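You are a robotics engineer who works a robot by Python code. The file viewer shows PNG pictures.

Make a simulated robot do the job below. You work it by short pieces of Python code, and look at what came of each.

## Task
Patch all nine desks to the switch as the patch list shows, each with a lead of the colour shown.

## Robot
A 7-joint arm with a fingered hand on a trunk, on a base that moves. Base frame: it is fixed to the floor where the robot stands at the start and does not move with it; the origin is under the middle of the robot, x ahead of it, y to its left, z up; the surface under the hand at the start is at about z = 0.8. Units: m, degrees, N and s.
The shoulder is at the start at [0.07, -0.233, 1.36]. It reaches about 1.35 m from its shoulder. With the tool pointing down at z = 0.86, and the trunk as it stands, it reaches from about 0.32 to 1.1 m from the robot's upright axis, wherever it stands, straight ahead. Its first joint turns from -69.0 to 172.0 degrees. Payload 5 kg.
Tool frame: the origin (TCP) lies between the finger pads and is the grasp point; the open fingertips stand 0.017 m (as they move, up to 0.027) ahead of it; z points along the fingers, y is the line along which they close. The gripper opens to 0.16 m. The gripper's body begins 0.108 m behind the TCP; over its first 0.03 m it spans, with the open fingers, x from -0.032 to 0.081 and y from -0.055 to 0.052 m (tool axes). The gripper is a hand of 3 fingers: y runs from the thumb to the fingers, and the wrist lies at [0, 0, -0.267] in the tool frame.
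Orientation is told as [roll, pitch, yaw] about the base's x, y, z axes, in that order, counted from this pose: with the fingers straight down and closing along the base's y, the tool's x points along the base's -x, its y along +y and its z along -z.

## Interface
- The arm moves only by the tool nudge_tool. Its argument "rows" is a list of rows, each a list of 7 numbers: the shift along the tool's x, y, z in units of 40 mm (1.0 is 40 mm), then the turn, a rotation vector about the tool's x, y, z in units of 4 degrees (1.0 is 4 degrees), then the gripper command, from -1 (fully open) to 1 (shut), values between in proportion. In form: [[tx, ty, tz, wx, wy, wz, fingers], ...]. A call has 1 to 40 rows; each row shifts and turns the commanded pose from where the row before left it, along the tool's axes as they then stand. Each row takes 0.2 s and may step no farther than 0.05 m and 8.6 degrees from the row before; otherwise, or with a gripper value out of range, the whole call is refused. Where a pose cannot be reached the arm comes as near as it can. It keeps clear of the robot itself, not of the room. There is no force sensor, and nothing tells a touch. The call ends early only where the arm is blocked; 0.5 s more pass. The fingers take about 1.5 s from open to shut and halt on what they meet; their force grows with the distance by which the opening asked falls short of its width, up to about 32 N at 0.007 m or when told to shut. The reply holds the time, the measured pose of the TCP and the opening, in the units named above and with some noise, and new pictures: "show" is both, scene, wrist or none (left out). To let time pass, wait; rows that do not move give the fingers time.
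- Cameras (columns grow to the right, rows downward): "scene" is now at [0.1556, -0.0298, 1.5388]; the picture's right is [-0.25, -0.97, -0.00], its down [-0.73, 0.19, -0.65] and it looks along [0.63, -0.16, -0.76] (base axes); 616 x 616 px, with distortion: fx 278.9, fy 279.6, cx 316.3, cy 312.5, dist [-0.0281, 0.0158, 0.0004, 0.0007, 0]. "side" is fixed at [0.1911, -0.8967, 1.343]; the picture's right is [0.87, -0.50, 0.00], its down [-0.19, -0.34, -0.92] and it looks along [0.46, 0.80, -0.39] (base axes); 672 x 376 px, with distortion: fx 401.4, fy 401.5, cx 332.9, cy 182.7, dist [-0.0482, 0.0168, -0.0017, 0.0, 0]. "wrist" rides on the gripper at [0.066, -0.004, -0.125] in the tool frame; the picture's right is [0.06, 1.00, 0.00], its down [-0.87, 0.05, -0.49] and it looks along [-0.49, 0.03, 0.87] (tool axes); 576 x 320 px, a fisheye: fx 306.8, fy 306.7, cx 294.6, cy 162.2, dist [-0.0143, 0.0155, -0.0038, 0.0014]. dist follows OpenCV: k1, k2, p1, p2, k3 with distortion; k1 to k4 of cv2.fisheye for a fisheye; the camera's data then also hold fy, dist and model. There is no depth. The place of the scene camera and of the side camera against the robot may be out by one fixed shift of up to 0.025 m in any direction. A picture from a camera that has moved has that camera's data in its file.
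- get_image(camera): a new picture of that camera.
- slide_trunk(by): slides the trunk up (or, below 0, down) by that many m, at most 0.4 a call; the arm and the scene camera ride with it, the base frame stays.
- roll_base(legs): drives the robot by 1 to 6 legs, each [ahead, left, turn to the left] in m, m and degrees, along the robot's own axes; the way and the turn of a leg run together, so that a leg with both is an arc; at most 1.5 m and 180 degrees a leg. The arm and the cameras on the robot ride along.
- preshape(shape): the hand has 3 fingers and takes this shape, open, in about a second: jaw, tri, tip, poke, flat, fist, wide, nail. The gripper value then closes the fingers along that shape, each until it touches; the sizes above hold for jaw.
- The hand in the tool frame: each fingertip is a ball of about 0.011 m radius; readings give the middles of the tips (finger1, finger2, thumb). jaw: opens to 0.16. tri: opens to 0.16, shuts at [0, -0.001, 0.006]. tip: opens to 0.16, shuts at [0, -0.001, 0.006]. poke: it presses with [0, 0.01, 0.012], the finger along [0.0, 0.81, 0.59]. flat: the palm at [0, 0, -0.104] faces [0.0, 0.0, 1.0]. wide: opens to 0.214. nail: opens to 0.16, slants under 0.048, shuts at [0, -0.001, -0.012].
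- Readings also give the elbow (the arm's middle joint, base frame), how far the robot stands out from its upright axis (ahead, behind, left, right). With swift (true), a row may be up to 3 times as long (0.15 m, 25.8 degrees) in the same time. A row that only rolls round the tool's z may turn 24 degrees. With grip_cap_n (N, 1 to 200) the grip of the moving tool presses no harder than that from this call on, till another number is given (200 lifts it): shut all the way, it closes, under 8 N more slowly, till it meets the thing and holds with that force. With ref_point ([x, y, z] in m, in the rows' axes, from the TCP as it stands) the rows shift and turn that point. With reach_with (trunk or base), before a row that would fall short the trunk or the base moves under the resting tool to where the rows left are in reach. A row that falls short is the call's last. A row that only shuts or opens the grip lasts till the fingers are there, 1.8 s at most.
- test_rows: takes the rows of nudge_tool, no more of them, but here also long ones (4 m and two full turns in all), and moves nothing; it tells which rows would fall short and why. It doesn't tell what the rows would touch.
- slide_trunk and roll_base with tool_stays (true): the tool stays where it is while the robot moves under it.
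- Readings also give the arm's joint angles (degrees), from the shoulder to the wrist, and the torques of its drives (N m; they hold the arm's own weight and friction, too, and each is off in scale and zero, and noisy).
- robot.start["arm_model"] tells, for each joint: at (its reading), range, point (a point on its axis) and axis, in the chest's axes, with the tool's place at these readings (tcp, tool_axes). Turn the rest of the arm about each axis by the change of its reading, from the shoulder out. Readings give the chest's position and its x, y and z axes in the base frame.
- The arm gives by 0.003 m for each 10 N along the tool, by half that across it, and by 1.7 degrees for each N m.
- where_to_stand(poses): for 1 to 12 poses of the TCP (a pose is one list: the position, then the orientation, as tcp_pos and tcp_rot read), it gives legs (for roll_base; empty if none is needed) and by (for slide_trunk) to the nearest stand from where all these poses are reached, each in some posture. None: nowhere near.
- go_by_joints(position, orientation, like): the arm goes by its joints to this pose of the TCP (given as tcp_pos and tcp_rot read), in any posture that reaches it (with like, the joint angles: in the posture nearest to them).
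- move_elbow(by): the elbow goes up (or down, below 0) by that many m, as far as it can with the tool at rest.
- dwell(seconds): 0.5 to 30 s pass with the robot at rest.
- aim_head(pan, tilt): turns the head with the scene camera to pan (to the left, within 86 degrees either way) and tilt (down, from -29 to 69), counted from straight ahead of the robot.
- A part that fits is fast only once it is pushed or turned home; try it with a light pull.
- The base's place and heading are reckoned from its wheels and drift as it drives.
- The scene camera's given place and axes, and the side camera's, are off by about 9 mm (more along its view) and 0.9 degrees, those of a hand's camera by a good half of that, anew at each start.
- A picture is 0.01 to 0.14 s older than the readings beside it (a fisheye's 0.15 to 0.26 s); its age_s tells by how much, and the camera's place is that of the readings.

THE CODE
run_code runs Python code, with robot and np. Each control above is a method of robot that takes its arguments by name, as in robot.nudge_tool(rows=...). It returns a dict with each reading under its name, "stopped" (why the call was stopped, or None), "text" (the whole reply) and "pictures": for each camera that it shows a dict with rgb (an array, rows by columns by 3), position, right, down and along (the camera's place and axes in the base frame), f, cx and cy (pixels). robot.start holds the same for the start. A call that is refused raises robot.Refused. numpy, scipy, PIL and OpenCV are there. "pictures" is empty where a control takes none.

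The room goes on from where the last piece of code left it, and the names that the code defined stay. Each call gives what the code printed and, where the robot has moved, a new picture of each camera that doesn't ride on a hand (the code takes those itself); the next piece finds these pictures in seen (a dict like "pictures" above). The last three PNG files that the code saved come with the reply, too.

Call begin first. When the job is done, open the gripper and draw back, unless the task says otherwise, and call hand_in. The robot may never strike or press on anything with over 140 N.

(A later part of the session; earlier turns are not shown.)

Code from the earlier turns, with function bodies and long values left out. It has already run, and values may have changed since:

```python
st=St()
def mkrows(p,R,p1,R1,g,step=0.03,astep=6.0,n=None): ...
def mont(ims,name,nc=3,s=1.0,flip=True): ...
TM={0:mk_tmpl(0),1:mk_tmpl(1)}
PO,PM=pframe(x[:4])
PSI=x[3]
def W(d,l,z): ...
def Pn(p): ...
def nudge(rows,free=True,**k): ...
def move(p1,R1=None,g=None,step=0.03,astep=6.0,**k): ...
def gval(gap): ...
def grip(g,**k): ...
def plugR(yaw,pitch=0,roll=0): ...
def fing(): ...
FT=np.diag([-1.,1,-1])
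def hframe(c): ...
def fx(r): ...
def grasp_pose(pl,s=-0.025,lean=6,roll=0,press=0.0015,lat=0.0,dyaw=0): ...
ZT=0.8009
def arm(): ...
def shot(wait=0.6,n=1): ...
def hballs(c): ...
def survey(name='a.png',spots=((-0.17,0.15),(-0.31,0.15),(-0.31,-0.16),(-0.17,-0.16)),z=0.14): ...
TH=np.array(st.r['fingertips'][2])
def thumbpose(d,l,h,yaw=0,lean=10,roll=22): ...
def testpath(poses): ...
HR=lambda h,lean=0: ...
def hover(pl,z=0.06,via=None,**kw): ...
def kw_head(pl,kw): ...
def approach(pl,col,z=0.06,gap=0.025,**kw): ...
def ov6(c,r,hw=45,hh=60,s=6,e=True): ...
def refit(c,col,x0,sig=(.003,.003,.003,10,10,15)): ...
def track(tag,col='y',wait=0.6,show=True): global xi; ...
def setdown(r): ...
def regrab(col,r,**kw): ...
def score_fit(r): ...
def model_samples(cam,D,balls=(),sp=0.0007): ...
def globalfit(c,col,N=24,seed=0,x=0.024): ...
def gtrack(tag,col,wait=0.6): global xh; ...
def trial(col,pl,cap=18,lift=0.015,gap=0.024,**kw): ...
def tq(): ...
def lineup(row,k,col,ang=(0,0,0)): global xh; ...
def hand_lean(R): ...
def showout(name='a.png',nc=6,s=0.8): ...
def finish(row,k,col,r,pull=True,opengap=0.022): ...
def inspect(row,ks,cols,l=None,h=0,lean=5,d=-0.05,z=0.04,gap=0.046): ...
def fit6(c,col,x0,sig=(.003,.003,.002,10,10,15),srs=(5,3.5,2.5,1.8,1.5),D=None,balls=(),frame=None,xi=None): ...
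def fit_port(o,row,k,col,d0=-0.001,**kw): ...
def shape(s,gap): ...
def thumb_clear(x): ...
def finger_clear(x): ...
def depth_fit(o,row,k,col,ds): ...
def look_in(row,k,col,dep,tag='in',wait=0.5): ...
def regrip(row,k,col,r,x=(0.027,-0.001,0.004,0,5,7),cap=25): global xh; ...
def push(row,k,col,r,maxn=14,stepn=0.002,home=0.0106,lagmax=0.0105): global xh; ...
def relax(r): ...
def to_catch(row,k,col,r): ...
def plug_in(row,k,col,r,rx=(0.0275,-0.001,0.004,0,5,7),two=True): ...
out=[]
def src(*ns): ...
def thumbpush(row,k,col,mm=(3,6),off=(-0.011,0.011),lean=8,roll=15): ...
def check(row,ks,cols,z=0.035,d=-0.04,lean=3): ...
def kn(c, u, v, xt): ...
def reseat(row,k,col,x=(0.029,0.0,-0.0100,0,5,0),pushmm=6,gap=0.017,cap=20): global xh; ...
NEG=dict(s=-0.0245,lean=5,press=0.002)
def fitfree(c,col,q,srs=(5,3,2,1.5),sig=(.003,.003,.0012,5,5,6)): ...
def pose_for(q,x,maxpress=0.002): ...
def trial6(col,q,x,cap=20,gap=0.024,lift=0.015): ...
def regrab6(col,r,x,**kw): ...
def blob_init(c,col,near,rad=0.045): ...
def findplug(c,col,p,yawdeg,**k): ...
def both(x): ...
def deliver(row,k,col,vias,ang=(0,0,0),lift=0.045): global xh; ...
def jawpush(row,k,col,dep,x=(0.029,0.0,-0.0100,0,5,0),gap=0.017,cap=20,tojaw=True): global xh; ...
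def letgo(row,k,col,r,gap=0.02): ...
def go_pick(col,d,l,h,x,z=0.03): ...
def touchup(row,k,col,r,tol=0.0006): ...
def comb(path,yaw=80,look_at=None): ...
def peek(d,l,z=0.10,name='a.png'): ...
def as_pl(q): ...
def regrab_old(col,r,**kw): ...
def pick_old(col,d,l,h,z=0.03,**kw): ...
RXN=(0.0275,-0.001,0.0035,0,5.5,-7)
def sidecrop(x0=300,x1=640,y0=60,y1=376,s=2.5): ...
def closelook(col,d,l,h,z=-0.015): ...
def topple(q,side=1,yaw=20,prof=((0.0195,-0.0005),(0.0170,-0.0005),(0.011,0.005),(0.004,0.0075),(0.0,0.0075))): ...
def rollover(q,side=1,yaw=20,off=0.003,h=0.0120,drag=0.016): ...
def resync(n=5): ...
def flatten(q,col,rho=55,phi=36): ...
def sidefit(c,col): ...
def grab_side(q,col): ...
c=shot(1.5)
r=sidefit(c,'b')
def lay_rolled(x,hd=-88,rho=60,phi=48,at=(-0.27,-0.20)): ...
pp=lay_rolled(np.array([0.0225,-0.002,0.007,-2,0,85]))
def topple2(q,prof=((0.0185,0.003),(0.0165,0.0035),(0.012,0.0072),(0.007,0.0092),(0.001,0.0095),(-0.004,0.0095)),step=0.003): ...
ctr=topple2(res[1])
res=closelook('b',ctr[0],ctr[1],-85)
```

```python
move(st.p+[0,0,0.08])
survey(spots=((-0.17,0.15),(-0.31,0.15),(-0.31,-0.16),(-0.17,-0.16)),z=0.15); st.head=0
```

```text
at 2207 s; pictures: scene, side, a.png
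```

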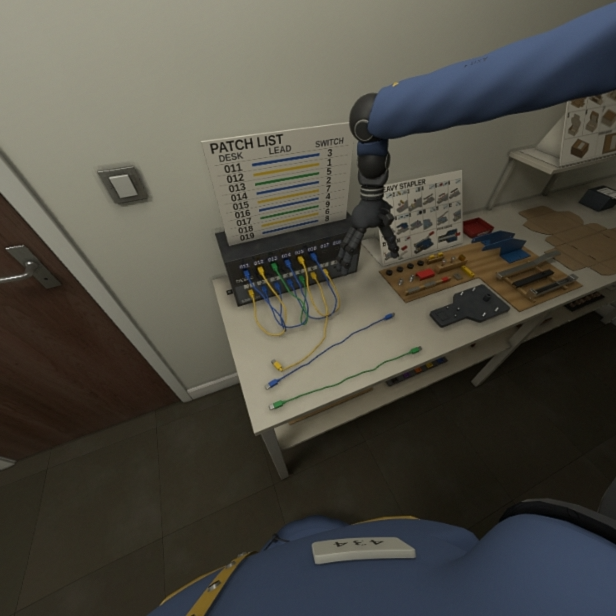

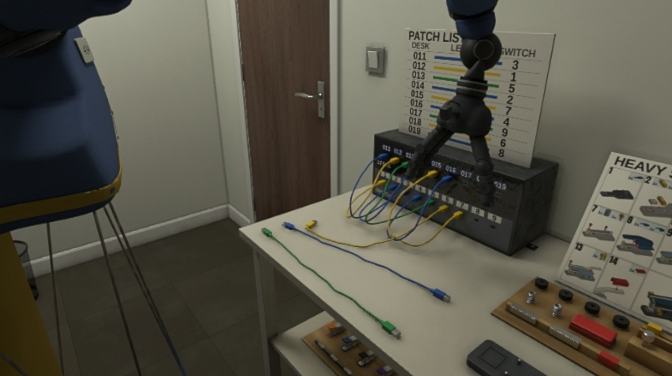

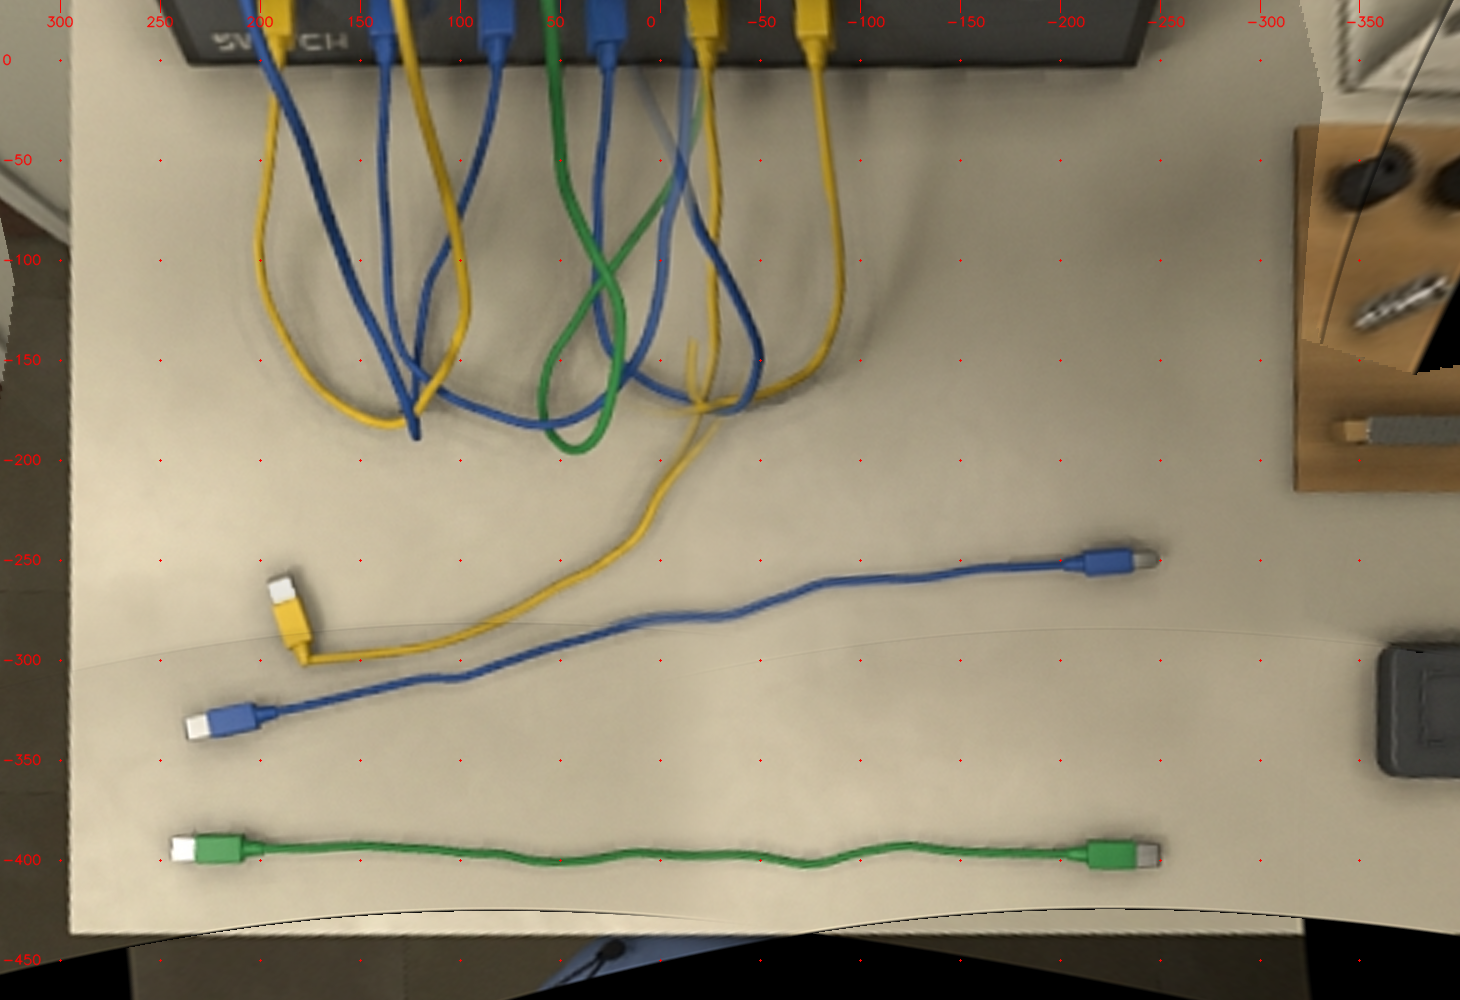

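```python
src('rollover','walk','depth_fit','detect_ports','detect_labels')
print(TH, TM if 'TM' in globals() else None)
print(robot.start['arm_model'])
arm()
for roll in (60,75,90,-90):
    Rr=PM@plugR(0,-8,0)@plugR(0,0,roll)@FT
    print(roll,'tool z (panel)',np.round(Rr[:,2]@PM,2),'tool y',np.round(Rr[:,1]@PM,2))
    testpath([(W(-0.12,-0.184,0.12),HR(0,5)),(W(-0.10,-0.184,0.10),Rr),(W(-0.03,-0.184,0.085),Rr)])
```

```text
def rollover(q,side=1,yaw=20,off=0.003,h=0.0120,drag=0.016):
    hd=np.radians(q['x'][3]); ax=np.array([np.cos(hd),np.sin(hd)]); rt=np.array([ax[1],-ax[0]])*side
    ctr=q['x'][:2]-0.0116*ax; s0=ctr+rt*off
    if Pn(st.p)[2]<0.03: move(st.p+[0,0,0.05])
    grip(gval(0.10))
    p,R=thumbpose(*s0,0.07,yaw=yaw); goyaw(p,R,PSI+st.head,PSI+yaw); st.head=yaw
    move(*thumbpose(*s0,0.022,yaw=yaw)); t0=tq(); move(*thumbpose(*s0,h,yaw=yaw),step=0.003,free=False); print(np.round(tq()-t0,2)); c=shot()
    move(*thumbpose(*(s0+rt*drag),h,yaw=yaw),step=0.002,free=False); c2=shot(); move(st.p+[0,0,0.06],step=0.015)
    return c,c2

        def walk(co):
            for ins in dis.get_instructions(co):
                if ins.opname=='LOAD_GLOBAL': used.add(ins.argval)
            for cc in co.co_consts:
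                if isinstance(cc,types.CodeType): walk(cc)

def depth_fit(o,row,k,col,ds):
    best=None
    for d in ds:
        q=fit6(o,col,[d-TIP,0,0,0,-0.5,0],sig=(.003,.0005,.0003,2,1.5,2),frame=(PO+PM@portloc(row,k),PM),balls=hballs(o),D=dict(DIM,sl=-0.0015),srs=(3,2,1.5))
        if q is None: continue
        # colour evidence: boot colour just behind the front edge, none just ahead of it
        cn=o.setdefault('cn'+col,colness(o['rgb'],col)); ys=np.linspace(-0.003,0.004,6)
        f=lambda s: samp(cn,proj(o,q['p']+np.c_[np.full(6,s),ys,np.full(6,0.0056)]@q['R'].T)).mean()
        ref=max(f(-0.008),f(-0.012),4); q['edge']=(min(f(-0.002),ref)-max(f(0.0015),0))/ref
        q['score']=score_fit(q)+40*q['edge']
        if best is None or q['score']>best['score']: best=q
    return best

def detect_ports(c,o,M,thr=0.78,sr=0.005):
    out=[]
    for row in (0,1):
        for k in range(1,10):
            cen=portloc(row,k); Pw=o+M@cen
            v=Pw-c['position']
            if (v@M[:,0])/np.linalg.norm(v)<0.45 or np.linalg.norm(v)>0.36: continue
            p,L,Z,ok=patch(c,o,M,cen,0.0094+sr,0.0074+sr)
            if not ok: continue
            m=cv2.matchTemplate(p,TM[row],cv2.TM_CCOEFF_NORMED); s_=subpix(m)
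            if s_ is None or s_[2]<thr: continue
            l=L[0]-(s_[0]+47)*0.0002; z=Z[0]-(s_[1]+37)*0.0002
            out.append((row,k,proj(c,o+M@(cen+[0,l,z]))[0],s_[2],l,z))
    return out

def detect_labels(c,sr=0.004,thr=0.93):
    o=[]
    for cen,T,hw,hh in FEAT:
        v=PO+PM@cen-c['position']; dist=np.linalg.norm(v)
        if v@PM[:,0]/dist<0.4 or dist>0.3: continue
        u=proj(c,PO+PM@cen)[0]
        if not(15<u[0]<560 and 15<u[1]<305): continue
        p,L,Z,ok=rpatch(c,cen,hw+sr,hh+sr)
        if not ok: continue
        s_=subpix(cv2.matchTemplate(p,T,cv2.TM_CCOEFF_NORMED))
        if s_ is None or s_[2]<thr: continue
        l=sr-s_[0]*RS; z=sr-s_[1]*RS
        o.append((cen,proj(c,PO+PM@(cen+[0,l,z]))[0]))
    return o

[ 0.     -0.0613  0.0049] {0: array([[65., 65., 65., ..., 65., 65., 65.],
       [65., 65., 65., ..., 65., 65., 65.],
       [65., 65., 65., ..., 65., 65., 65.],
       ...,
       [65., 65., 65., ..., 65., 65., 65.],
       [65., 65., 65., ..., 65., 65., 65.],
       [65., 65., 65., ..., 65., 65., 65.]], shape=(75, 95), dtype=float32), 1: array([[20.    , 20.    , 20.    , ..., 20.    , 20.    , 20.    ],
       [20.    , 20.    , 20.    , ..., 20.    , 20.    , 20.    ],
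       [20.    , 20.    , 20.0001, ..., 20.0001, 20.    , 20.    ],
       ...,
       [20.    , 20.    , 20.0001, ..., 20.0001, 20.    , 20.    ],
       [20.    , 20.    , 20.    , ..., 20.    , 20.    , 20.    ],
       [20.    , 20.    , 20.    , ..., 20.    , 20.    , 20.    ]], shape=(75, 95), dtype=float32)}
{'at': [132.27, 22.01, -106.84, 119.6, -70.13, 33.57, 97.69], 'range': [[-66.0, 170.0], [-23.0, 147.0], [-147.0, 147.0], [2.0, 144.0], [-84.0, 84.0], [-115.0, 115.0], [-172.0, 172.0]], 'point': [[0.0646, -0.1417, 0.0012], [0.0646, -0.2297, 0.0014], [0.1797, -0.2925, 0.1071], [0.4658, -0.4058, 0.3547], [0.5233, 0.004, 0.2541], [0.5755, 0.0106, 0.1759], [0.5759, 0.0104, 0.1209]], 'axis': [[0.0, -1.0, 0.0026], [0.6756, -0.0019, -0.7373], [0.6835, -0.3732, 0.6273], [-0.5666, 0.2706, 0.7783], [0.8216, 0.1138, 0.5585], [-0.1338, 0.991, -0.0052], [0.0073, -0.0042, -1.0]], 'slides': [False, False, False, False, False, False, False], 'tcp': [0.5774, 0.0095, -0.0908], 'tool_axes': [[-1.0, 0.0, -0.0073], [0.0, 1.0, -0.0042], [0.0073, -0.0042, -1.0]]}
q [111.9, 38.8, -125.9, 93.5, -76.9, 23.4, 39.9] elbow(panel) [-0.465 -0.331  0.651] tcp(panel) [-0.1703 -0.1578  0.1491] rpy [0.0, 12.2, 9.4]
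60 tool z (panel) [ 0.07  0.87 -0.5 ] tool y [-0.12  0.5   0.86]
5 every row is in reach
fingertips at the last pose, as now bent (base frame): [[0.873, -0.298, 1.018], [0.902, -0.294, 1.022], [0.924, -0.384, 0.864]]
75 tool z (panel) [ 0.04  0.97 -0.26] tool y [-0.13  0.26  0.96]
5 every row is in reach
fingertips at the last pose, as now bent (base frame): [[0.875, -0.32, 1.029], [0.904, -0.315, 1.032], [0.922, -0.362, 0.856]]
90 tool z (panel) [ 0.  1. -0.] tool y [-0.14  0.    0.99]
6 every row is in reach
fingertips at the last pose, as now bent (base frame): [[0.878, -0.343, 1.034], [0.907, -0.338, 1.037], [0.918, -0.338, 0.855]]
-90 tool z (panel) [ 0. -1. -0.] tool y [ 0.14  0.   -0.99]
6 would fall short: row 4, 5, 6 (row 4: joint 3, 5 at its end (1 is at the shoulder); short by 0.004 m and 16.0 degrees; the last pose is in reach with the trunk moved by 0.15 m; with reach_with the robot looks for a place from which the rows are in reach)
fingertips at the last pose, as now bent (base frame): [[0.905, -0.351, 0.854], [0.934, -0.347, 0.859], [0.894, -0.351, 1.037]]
at 2207 s; pictures: scene, side
```

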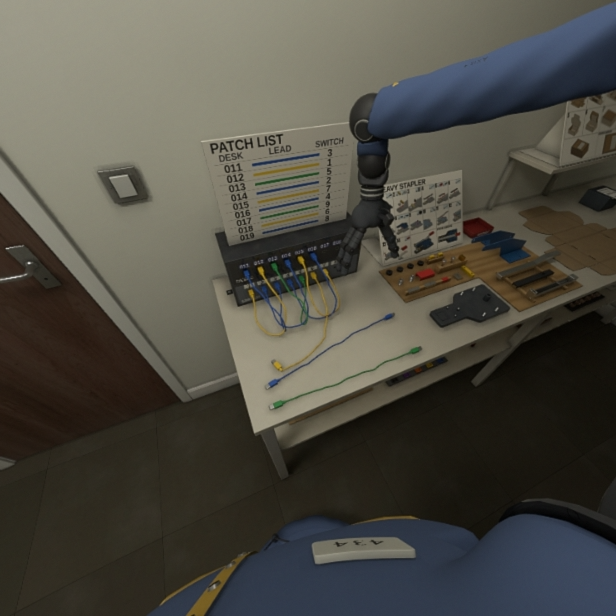

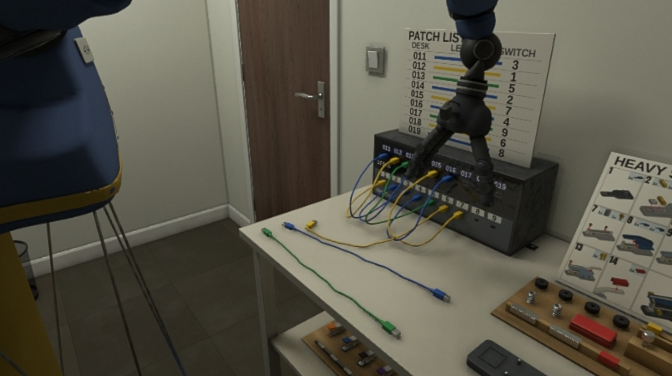

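```python
c=comb([(-0.3085,0.152),(-0.28,0.146),(-0.243,0.135)],yaw=80,look_at=(-0.30,0.14))
```

```text
at 2226 s; pictures: scene, side, a.png
```

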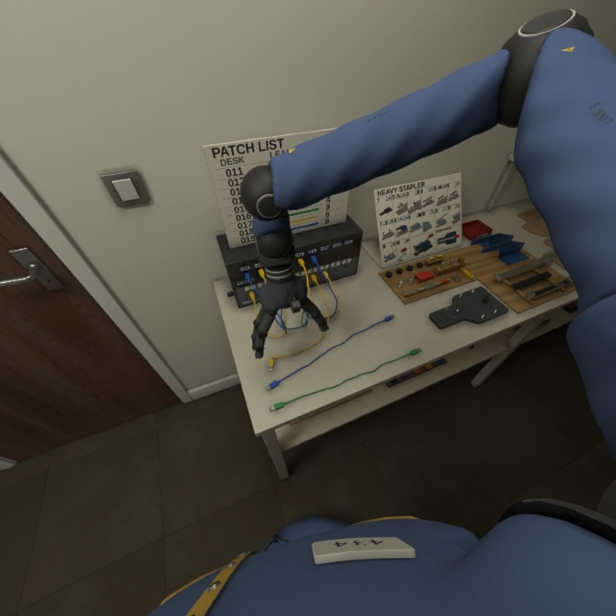

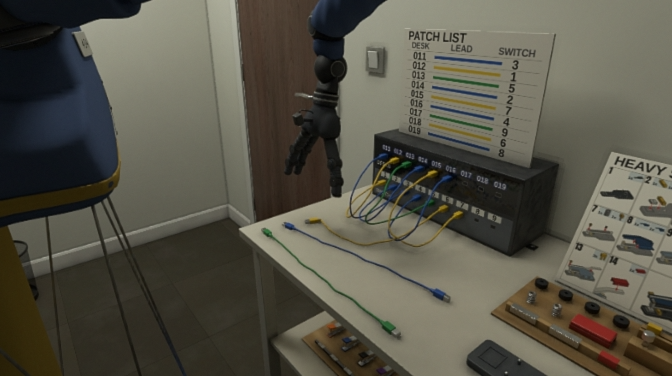

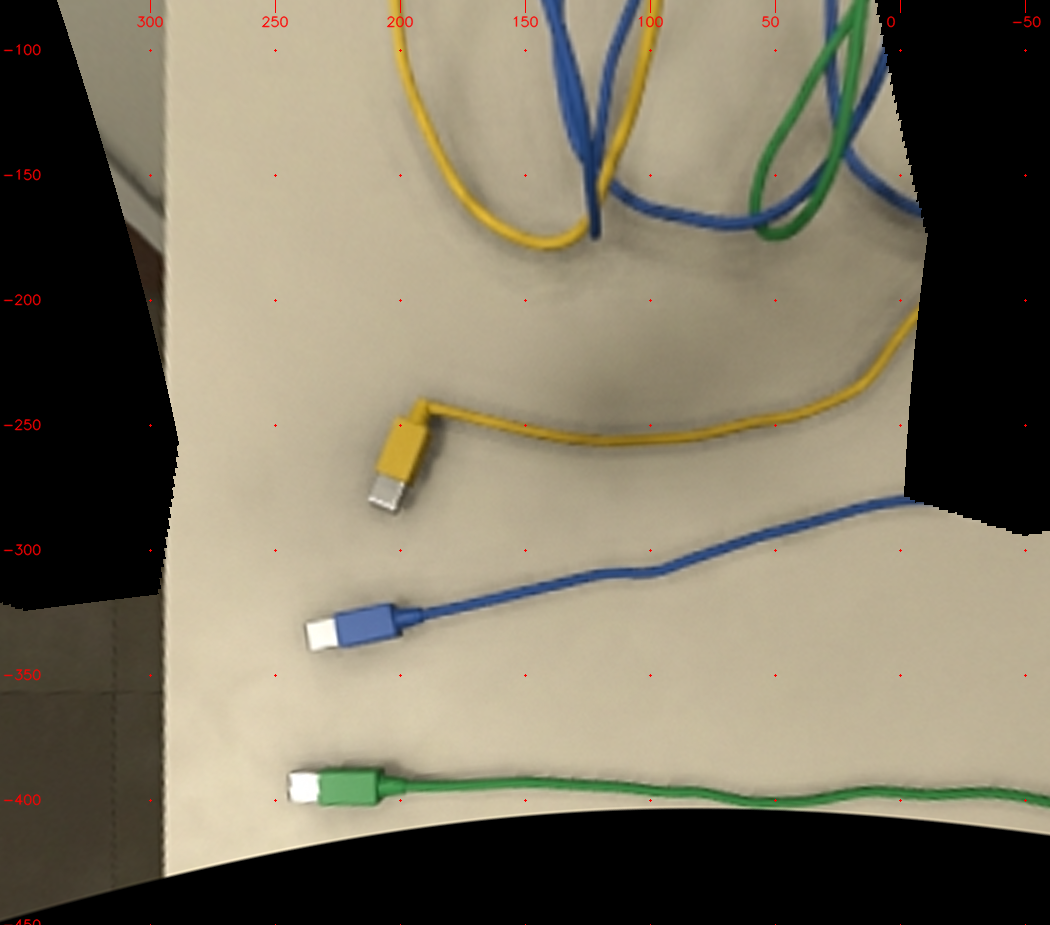

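```python
c=comb([(-0.286,0.178),(-0.282,0.196),(-0.273,0.212),(-0.259,0.222)],yaw=60,look_at=(-0.30,0.14))
```

```text
at 2244 s; pictures: scene, side, a.png
```

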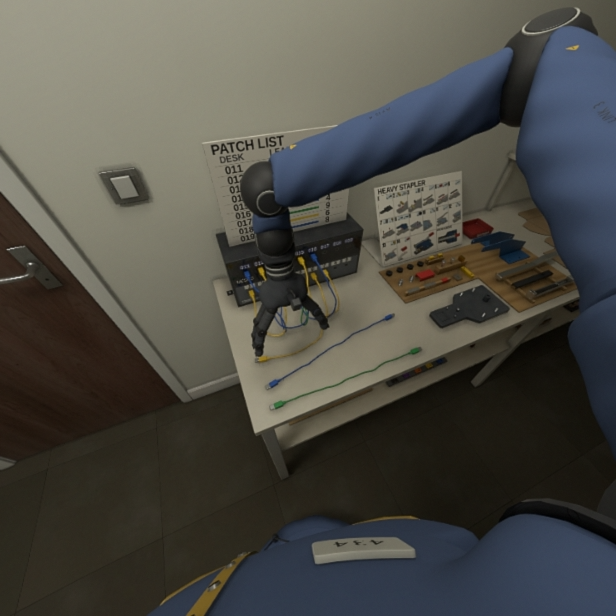

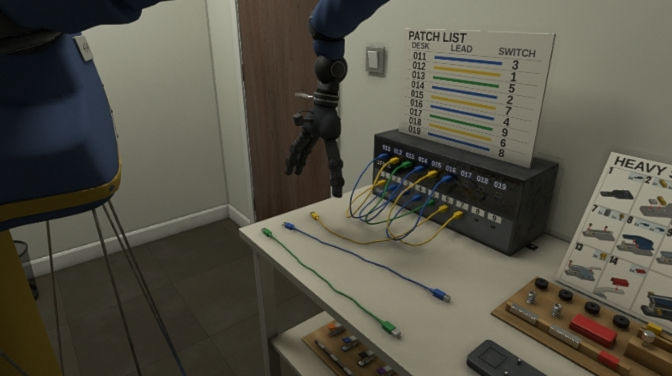

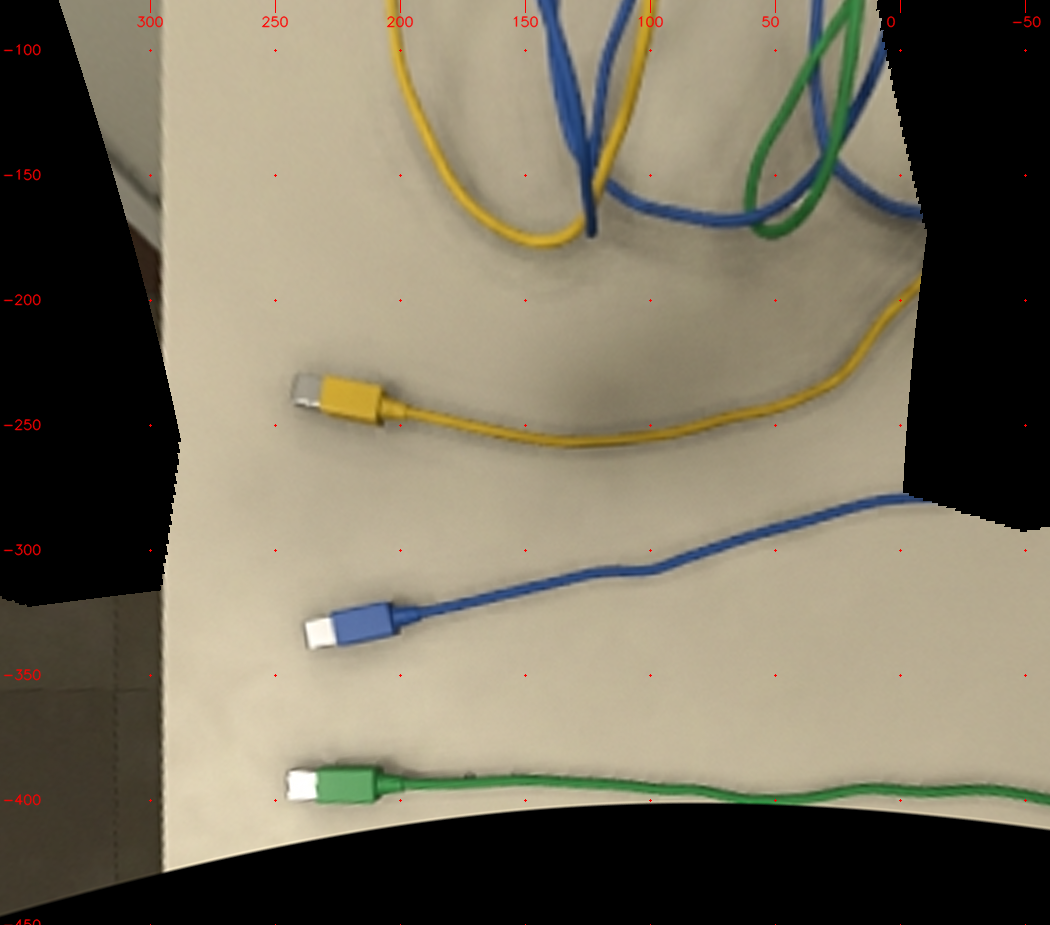

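```python
print(st.head); out.clear()
r=pick_old('b',-0.3295,0.214,99,**NEG); arm(); showout('a.png',2,1)
```

```text
0
found [-331.87  227.43  -54.12] ypr [101.5   2.2  -1.2] n 158 rms 0.14 124
[-1.   1.4  1.6] 0.0242 [[15.1, 21.9, -13.3], [-15.3, 22.0, -11.8], [0.1, -24.4, -13.1]]
open [22.49 -2.35  4.94] ypr [ 0.1  4.9 -0.6] n 152 rms 0.18
firm 63 [26.08 -2.96  0.21] ypr [-8.4  2.1 -3.1] n 80 rms 0.20 spread 6 [0.4 0.  0.5 0.2 0.3 0.2] gap 0.0044 [ 10.8  13.  -15.9]
clear 0.9 5.3
q [96.0, 20.1, -123.5, 120.6, -55.0, -9.4, -15.7] elbow(panel) [-0.334 -0.188  0.534] tcp(panel) [-0.3305  0.2047 -0.0478] rpy [-0.1, -4.9, 110.9]
at 2261 s; pictures: scene, side, a.png
```

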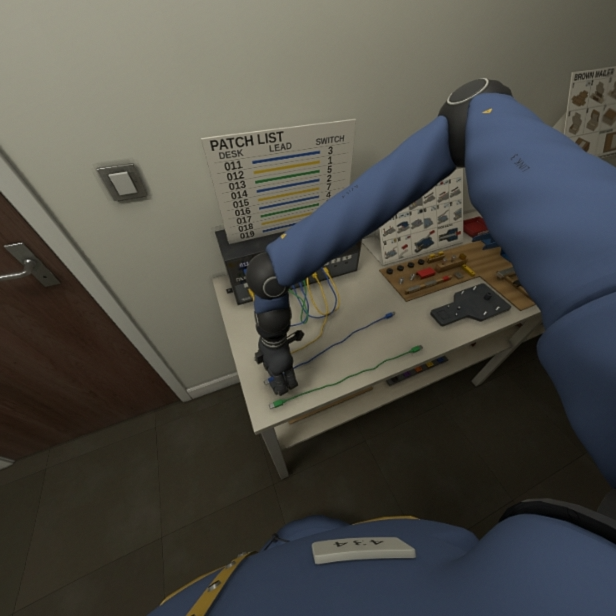

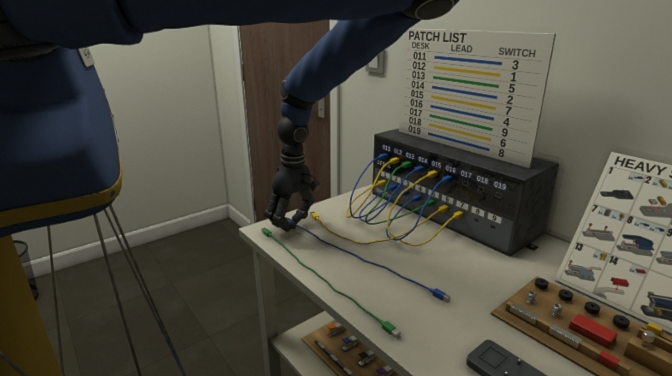

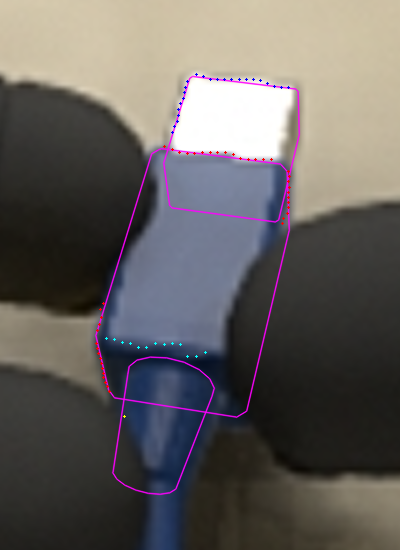

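```python
out.clear()
r=deliver(0,8,'b',vias=[(-0.31,0.13,0.07,80),(-0.25,0.02,0.10,50),(-0.19,-0.11,0.08,15),(-0.12,-0.142,0.035,3)],ang=(0,0,1.2))
showout('a.png',5,0.8)
```

```text
carried 77 [23.17 -3.23  4.6 ] ypr [-7.   2.2 -3.3] n 86 rms 0.16 spread 4 [0.4 0.  0.5 0.1 0.4 0.6] gap 0.0044 [ 10.8  13.  -15.9]
   clear thumb -3.5 fingers 1.3
far tip [-21.85   0.02   5.83] (ref [-21.89  -0.14   5.68] ) ang [ 0.5 -0.9  0.2] | hand [23.23 -3.13  4.62] ypr [-6.7  1.7 -4.2] n 77 rms 0.17 | lag [0.2 0.1 1.7] nd 18 gap 0.0044
9 tip [-8.91 -0.87 -0.62] (ref [-8.85 -0.78 -0.63] ) ang [-0.2  0.4  1. ] | hand [23.14 -3.22  4.63] ypr [-7.   1.9 -4.1] n 78 rms 0.17 | lag [ 0.3 -0.6  1.3] nd 11 gap 0.0044
4 tip [-4.25 -0.02  0.71] (ref [-4.18  0.05  0.6 ] ) ang [-0.4 -0.1  0.3] | hand [23.1  -3.22  4.7 ] ypr [-7.   1.7 -4.6] n 78 rms 0.22 | lag [ 0.2 -0.5  1.9] nd 10 gap 0.0044
1 tip [-0.36  0.08  0.47] (ref [-0.49 -0.17  0.46] ) ang [-0.2 -0.6  1.2] | hand [23.3  -2.99  4.53] ypr [-6.8  1.4 -3.8] n 70 rms 0.17 | lag [ 0.7 -0.6  2.3] nd 5 gap 0.0037
    dtq [-0.95 -0.75 -0.39  0.71 -0.3  -0.02 -0.01]
at 2279 s; pictures: scene, side, a.png
```

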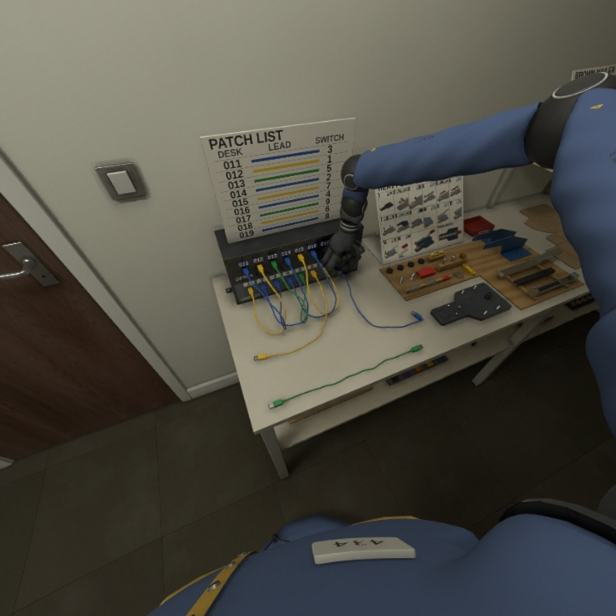

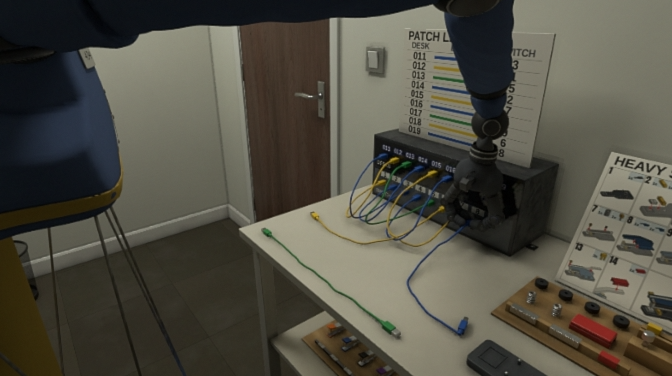

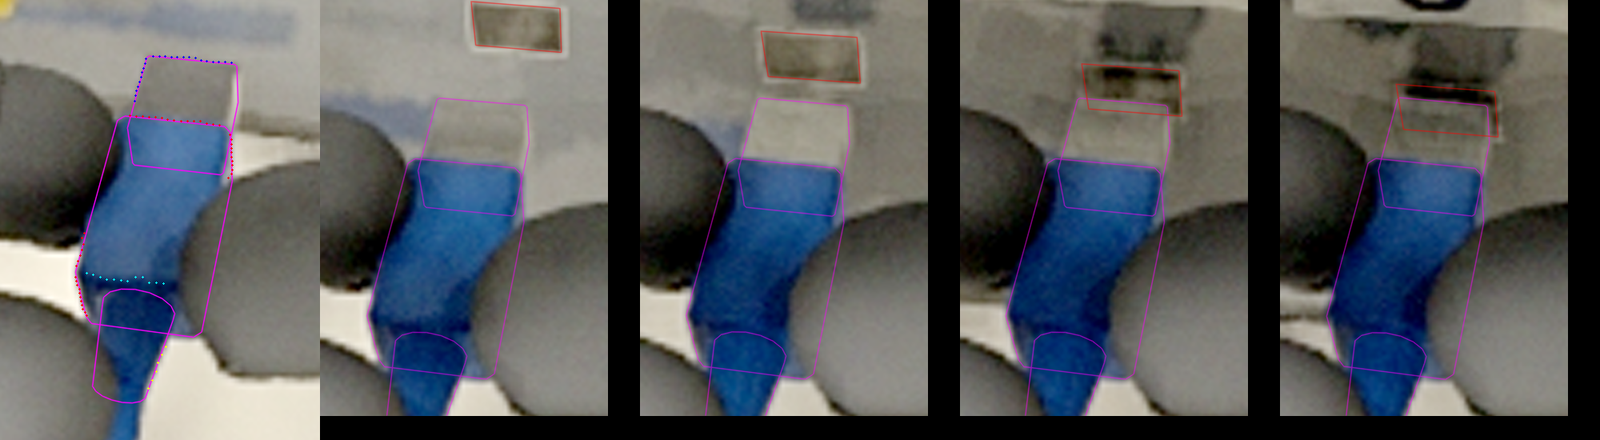

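```python
out.clear()
r=touchup(0,8,'b',r)
r,ok=plug_in(0,8,'b',r,rx=RXN); print(ok)
out[:]=out[-10:]; showout('a.png',5,0.8)
```

```text
enter tip [ 1.47 -0.43  0.32] (ref [ 1.38 -0.33  0.2 ] ) ang [-0.8 -0.9 -0.6] | hand [23.24 -3.2   4.57] ypr [-7.4  1.  -5.8] n 70 rms 0.20 | lag [ 0.5 -0.8  2.4] nd 4 gap 0.0037
      lean 1.9 extra lag 0.1 dtq [ 0.02 -0.18 -0.07 -0.02]
enter tip [ 2.66  0.27 -0.08] (ref [ 2.58 -0.29  0.33] ) ang [0.6 0.5 1.8] | hand [23.27 -2.85  4.32] ypr [-6.2  2.4 -3.2] n 59 rms 0.22 | lag [-0.3 -0.8  2.5] nd 5 gap 0.0037
      lean 1.9 extra lag 0.9 dtq [-0.08  0.88 -0.44  0.  ]
in depth 2.8 (by hand 2.9) ang [ 0.9 -0.3  0.7] | hand [23.1 -2.8  4.4 -6.   2.1 -4.3] n 55 edge 0.8 | lag [-1.9 -0.9  2.2] gap 0.0037
      lean 2.3 extra lag 2.6 dtq [-1.3   2.19 -0.91  0.  ]
in depth 3.7 (by hand 4.0) ang [ 0.4 -0.3  0.8] | hand [22.8 -2.9  4.5 -6.4  2.1 -4.2] n 53 edge 0.8 | lag [-2.8 -0.7  2.1] gap 0.0038
      lean 2.4 extra lag 3.5 dtq [-1.49  2.74 -1.03  0.05]
in depth 6.1 (by hand 5.8) ang [ 0.4 -0.4  1.3] | hand [23.2 -2.9  4.1 -6.3  2.  -3.7] n 53 edge 0.7 | lag [-2.8 -0.8  2.6] gap 0.0038
      lean 2.3 extra lag 3.5 dtq [-1.2   2.21 -0.79 -0.02]
open depth 5.9 (by hand 5.6) ang [-1.2 -0.4 -0.6] | hand [23.3 -3.1  4.3 -8.   1.9 -5.8] n 124 edge 0.8 | lag [ 0.3 -0.6  2.5] gap 0.0211
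placed depth 6.3 (by hand 6.3) ang [-0.7 -0.2  0.1] | hand [27.5 -1.6  4.2 -0.5  5.4 -6.8] n 112 edge 0.8 | lag [0.8 0.4 1.7] gap 0.0212
placed depth 5.5 (by hand 6.2) ang [-1.5 -1.7  1. ] | hand [26.9 -0.9  4.  -1.2  3.8 -6. ] n 119 edge 0.9 | lag [0.8 0.3 1.5] gap 0.0212
gripped depth 5.9 (by hand 6.1) ang [ 2.  -1.   0.7] | hand [27.3 -0.7  3.7  2.2  5.  -5.9] n 56 edge 0.9 | lag [0.7 0.1 1.5] gap 0.0035
in depth 6.6 (by hand 6.3) ang [1.3 0.2 0.5] | hand [27.6 -0.9  3.4  1.4  6.1 -6.3] n 57 edge 1.0 | lag [-0.9  0.3  1.8] gap 0.0016
      lean 5.8 extra lag 1.6 dtq [-0.55  1.68 -0.39 -0.04]
in depth 7.3 (by hand 7.5) ang [ 1.9  0.3 -0.1] | hand [27.3 -0.6  3.6  2.   6.3 -6.7] n 55 edge 1.0 | lag [-1.9 -0.1  1.5] gap 0.0016
      lean 5.8 extra lag 2.6 dtq [-2.2   2.64 -1.07 -0.03]
in depth 8.1 (by hand 8.4) ang [ 1.6 -0.6 -0.2] | hand [27.  -0.8  3.4  1.9  5.4 -6.8] n 52 edge 1.0 | lag [-2.9  0.   1.8] gap 0.0015
      lean 5.8 extra lag 3.6 dtq [-2.55  3.37 -1.29  0.  ]
in depth 11.0 (by hand 11.2) ang [ 2.1 -0.8  0.4] | hand [27.  -0.6  3.1  2.4  5.2 -6.2] n 52 edge 0.9 | lag [-2.  -0.2  2. ] gap 0.0015
      lean 5.7 extra lag 2.7 dtq [-2.93  3.01 -1.22 -0.06]
in depth 12.5 (by hand 12.6) ang [ 1.6 -1.2  0.4] | hand [27.  -0.7  3.5  2.   4.9 -6.3] n 53 edge 0.8 | lag [-2.4  0.1  1.7] gap 0.0015
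      lean 5.8 extra lag 3.2 dtq [-2.02  2.9  -1.12 -0.05]
in depth 12.8 (by hand 13.0) ang [ 1.6 -0.7  1. ] | hand [26.9 -0.7  3.3  1.9  5.3 -5.7] n 53 edge 0.8 | lag [-4.   0.2  1.9] gap 0.0015
      lean 5.8 extra lag 4.7 dtq [-4.25  4.97 -1.96 -0.05]
in depth 12.9 (by hand 13.2) ang [ 1.1 -0.2  0.7] | hand [26.7 -0.9  3.4  1.4  5.7 -6.1] n 55 edge 0.7 | lag [-5.7  0.2  1.8] gap 0.0015
      lean 5.8 extra lag 6.5 dtq [-5.74  5.94 -2.53 -0.06]
in depth 12.9 (by hand 13.2) ang [1.4 0.4 0.6] | hand [26.6 -0.8  3.4  1.6  6.3 -6.2] n 53 edge 0.7 | lag [-7.6  0.2  1.9] gap 0.0016
      lean 5.8 extra lag 8.3 dtq [-7.64  8.03 -3.53 -0.02]
HOME
open depth 12.6 (by hand 12.8) ang [ 0.1 -0.8  1.4] | hand [26.6 -0.9  4.2  0.4  4.7 -5.6] n 116 edge 0.7 | lag [0.5 0.2 1.3] gap 0.0223
home
at 2304 s; pictures: scene, side, a.png
```

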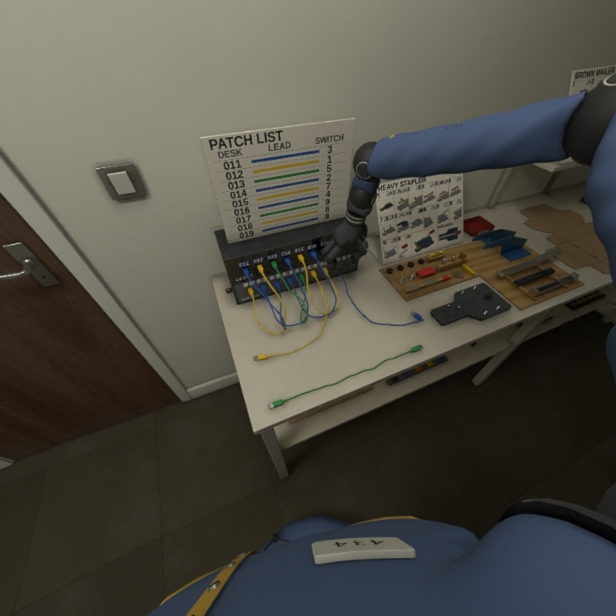

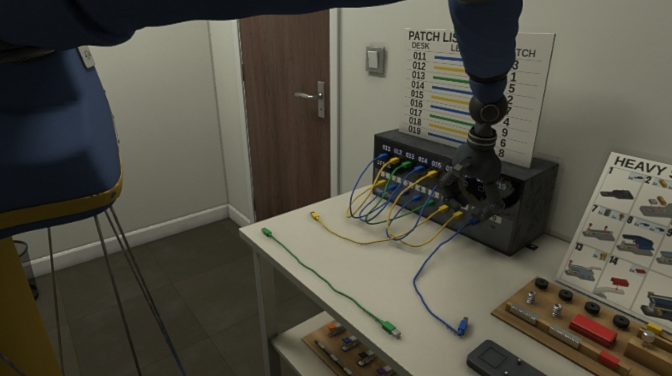

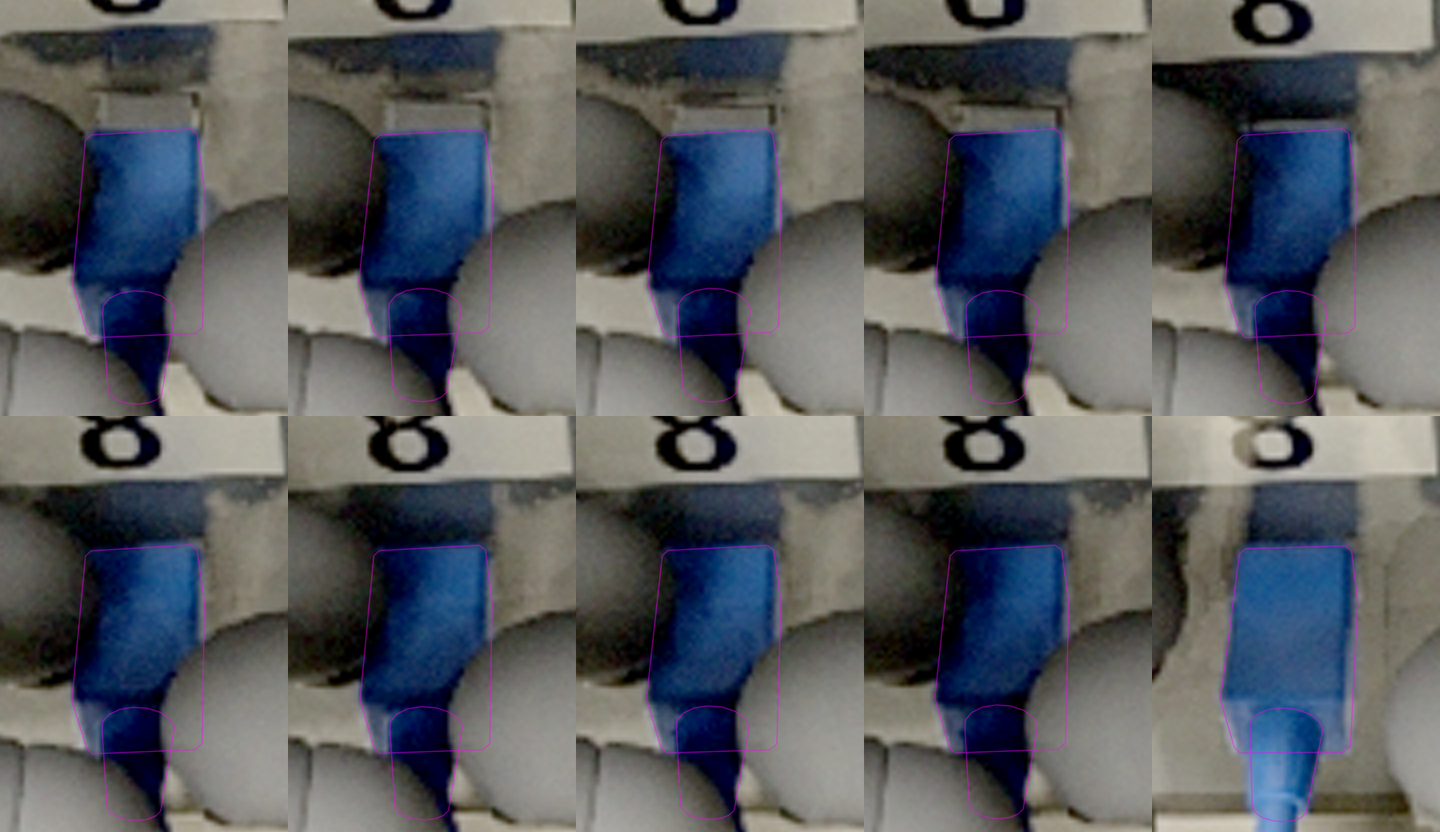

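```python
move(W(-0.10,-0.14,0.12),HR(0,5))
survey(spots=((-0.17,-0.18),(-0.33,-0.20),(-0.33,0.12)),z=0.15); st.head=0
```

```text
at 2313 s; pictures: scene, side, a.png
```

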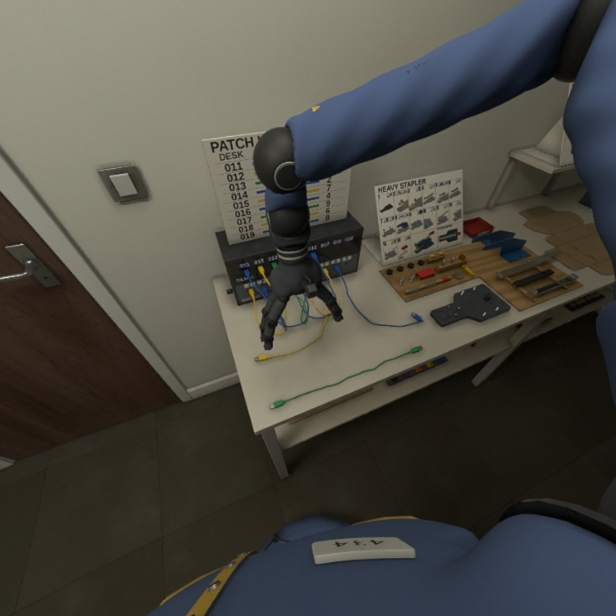

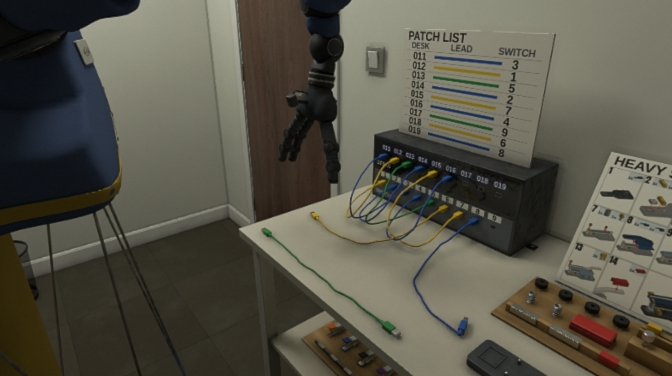

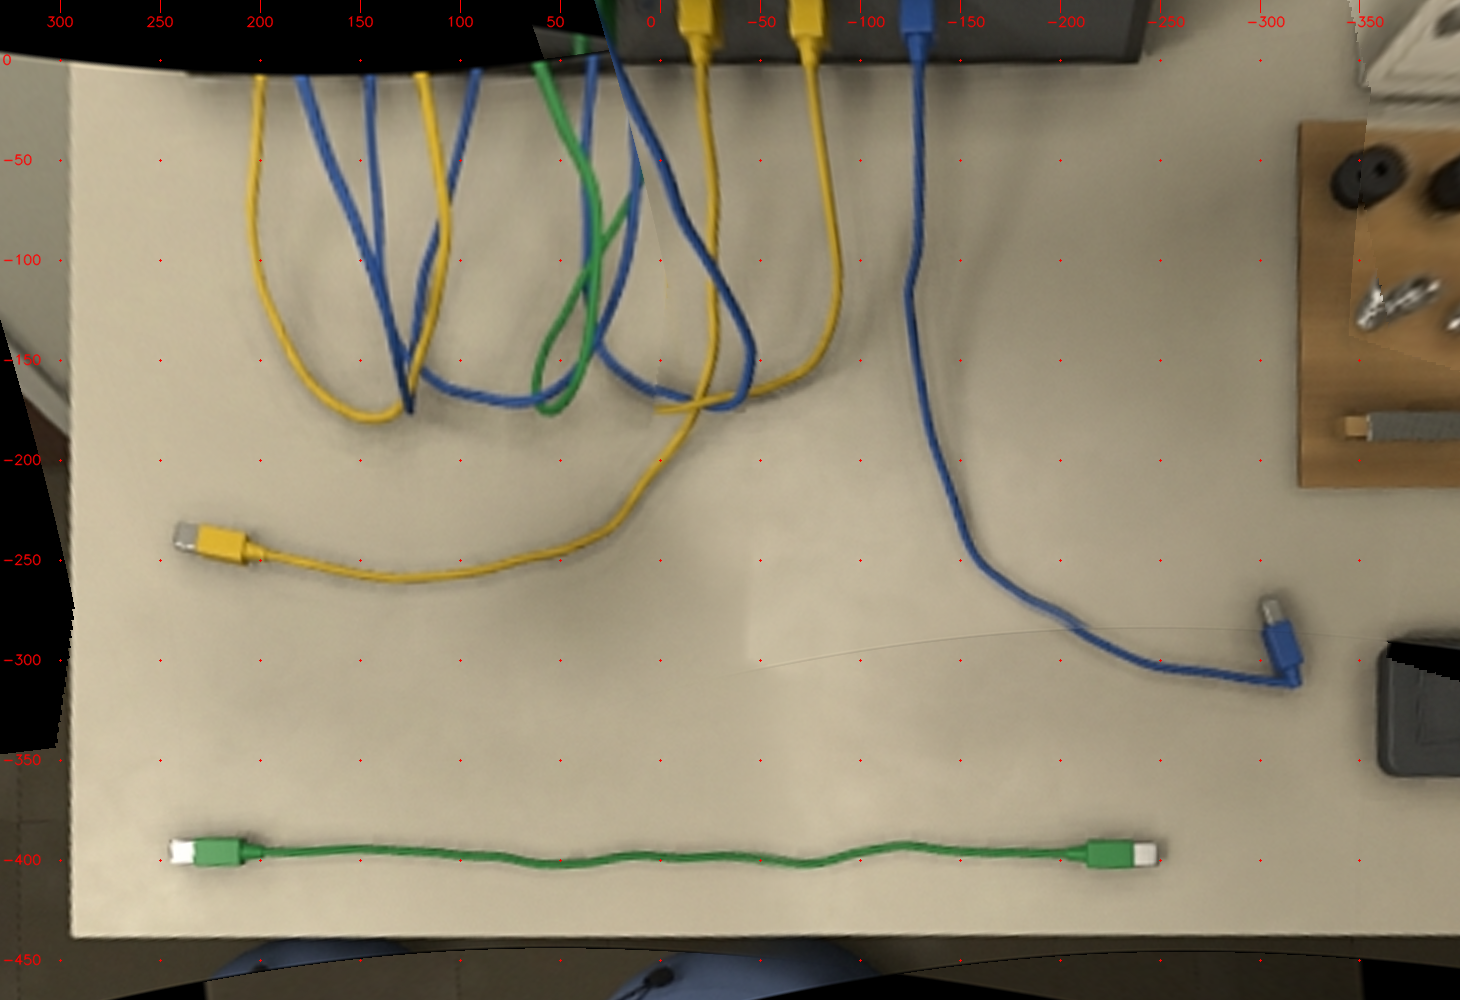

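```python
out.clear()
r=pick_old('g',-0.397,-0.225,-90,**NEG); arm(); showout('a.png',2,1)
```

```text
found [-397.79 -238.52  -53.73] ypr [-90.8  -2.8  -0.8] n 159 rms 0.18 137
[-0.2 -0.4  1.7] 0.0239 [[15.1, 21.1, -13.1], [-14.5, 21.7, -12.3], [0.0, -23.1, -13.0]]
open [24.61 -0.61  5.65] ypr [0.1 3.3 0.8] n 158 rms 0.21
firm 80 [26.06  0.01  4.9 ] ypr [ 4.2  0.9 -2.8] n 109 rms 0.23 spread 1 [0. 0. 0. 0. 0. 0.] gap 0.0042 [  6.3  15.5 -16.9]
clear -3.2 1.0
q [95.2, 63.8, -123.7, 122.2, -67.6, -16.5, 136.5] elbow(panel) [-0.645 -0.472  0.508] tcp(panel) [-0.3997 -0.2123 -0.0484] rpy [-0.2, -4.8, -80.9]
at 2330 s; pictures: scene, side, a.png
```

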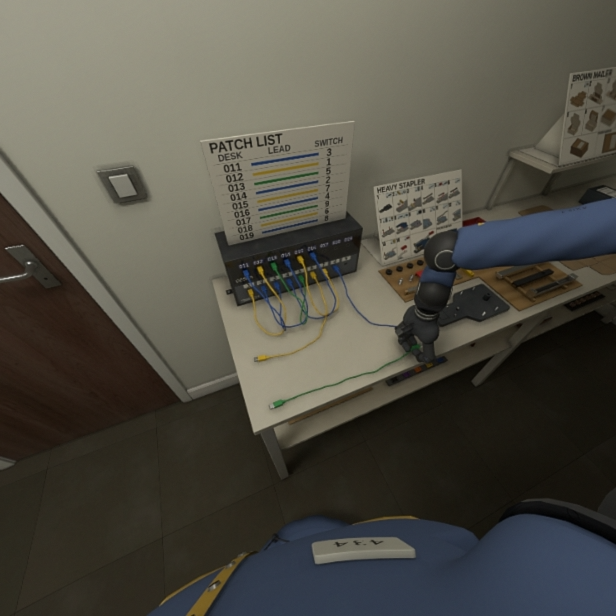

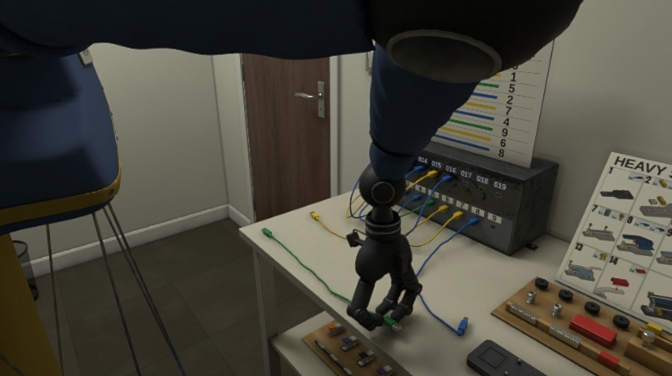

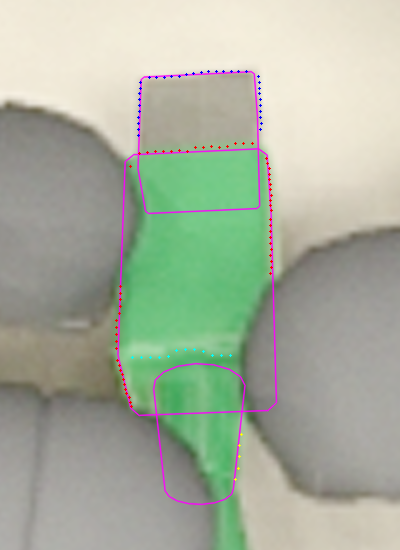

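```python
vias=[(-0.39,-0.25,0.08,-88),(-0.375,-0.29,0.22,-80),(-0.30,-0.24,0.19,-45),(-0.22,-0.20,0.13,-15)]
testpath([(W(d,l,z),HR(h,4)) for d,l,z,h in vias])
move(st.p+[0,0,0.045],step=0.012)
for d,l,z,h in vias: move(W(d,l,z),HR(h,4),step=0.015,astep=5)
st.head=-15; arm(); out.clear(); c,r=gtrack('carried','g'); showout('a.png',2,1)
```

```text
5 every row is in reach
fingertips at the last pose, as now bent (base frame): [[0.707, -0.382, 1.001], [0.737, -0.376, 1.002], [0.719, -0.406, 1.003]]
q [116.5, 52.8, -128.4, 111.0, -67.1, 4.9, 60.4] elbow(panel) [-0.579 -0.419  0.643] tcp(panel) [-0.2211 -0.1989  0.1297] rpy [-0.1, -4.0, -5.8]
carried 74 [27.83 -0.39  3.22] ypr [ 2.8  0.4 -8.1] n 100 rms 0.19 spread 1 [0. 0. 0. 0. 0. 0.] gap 0.0035 [  6.3  15.5 -16.9]
at 2340 s; pictures: scene, side, a.png
```

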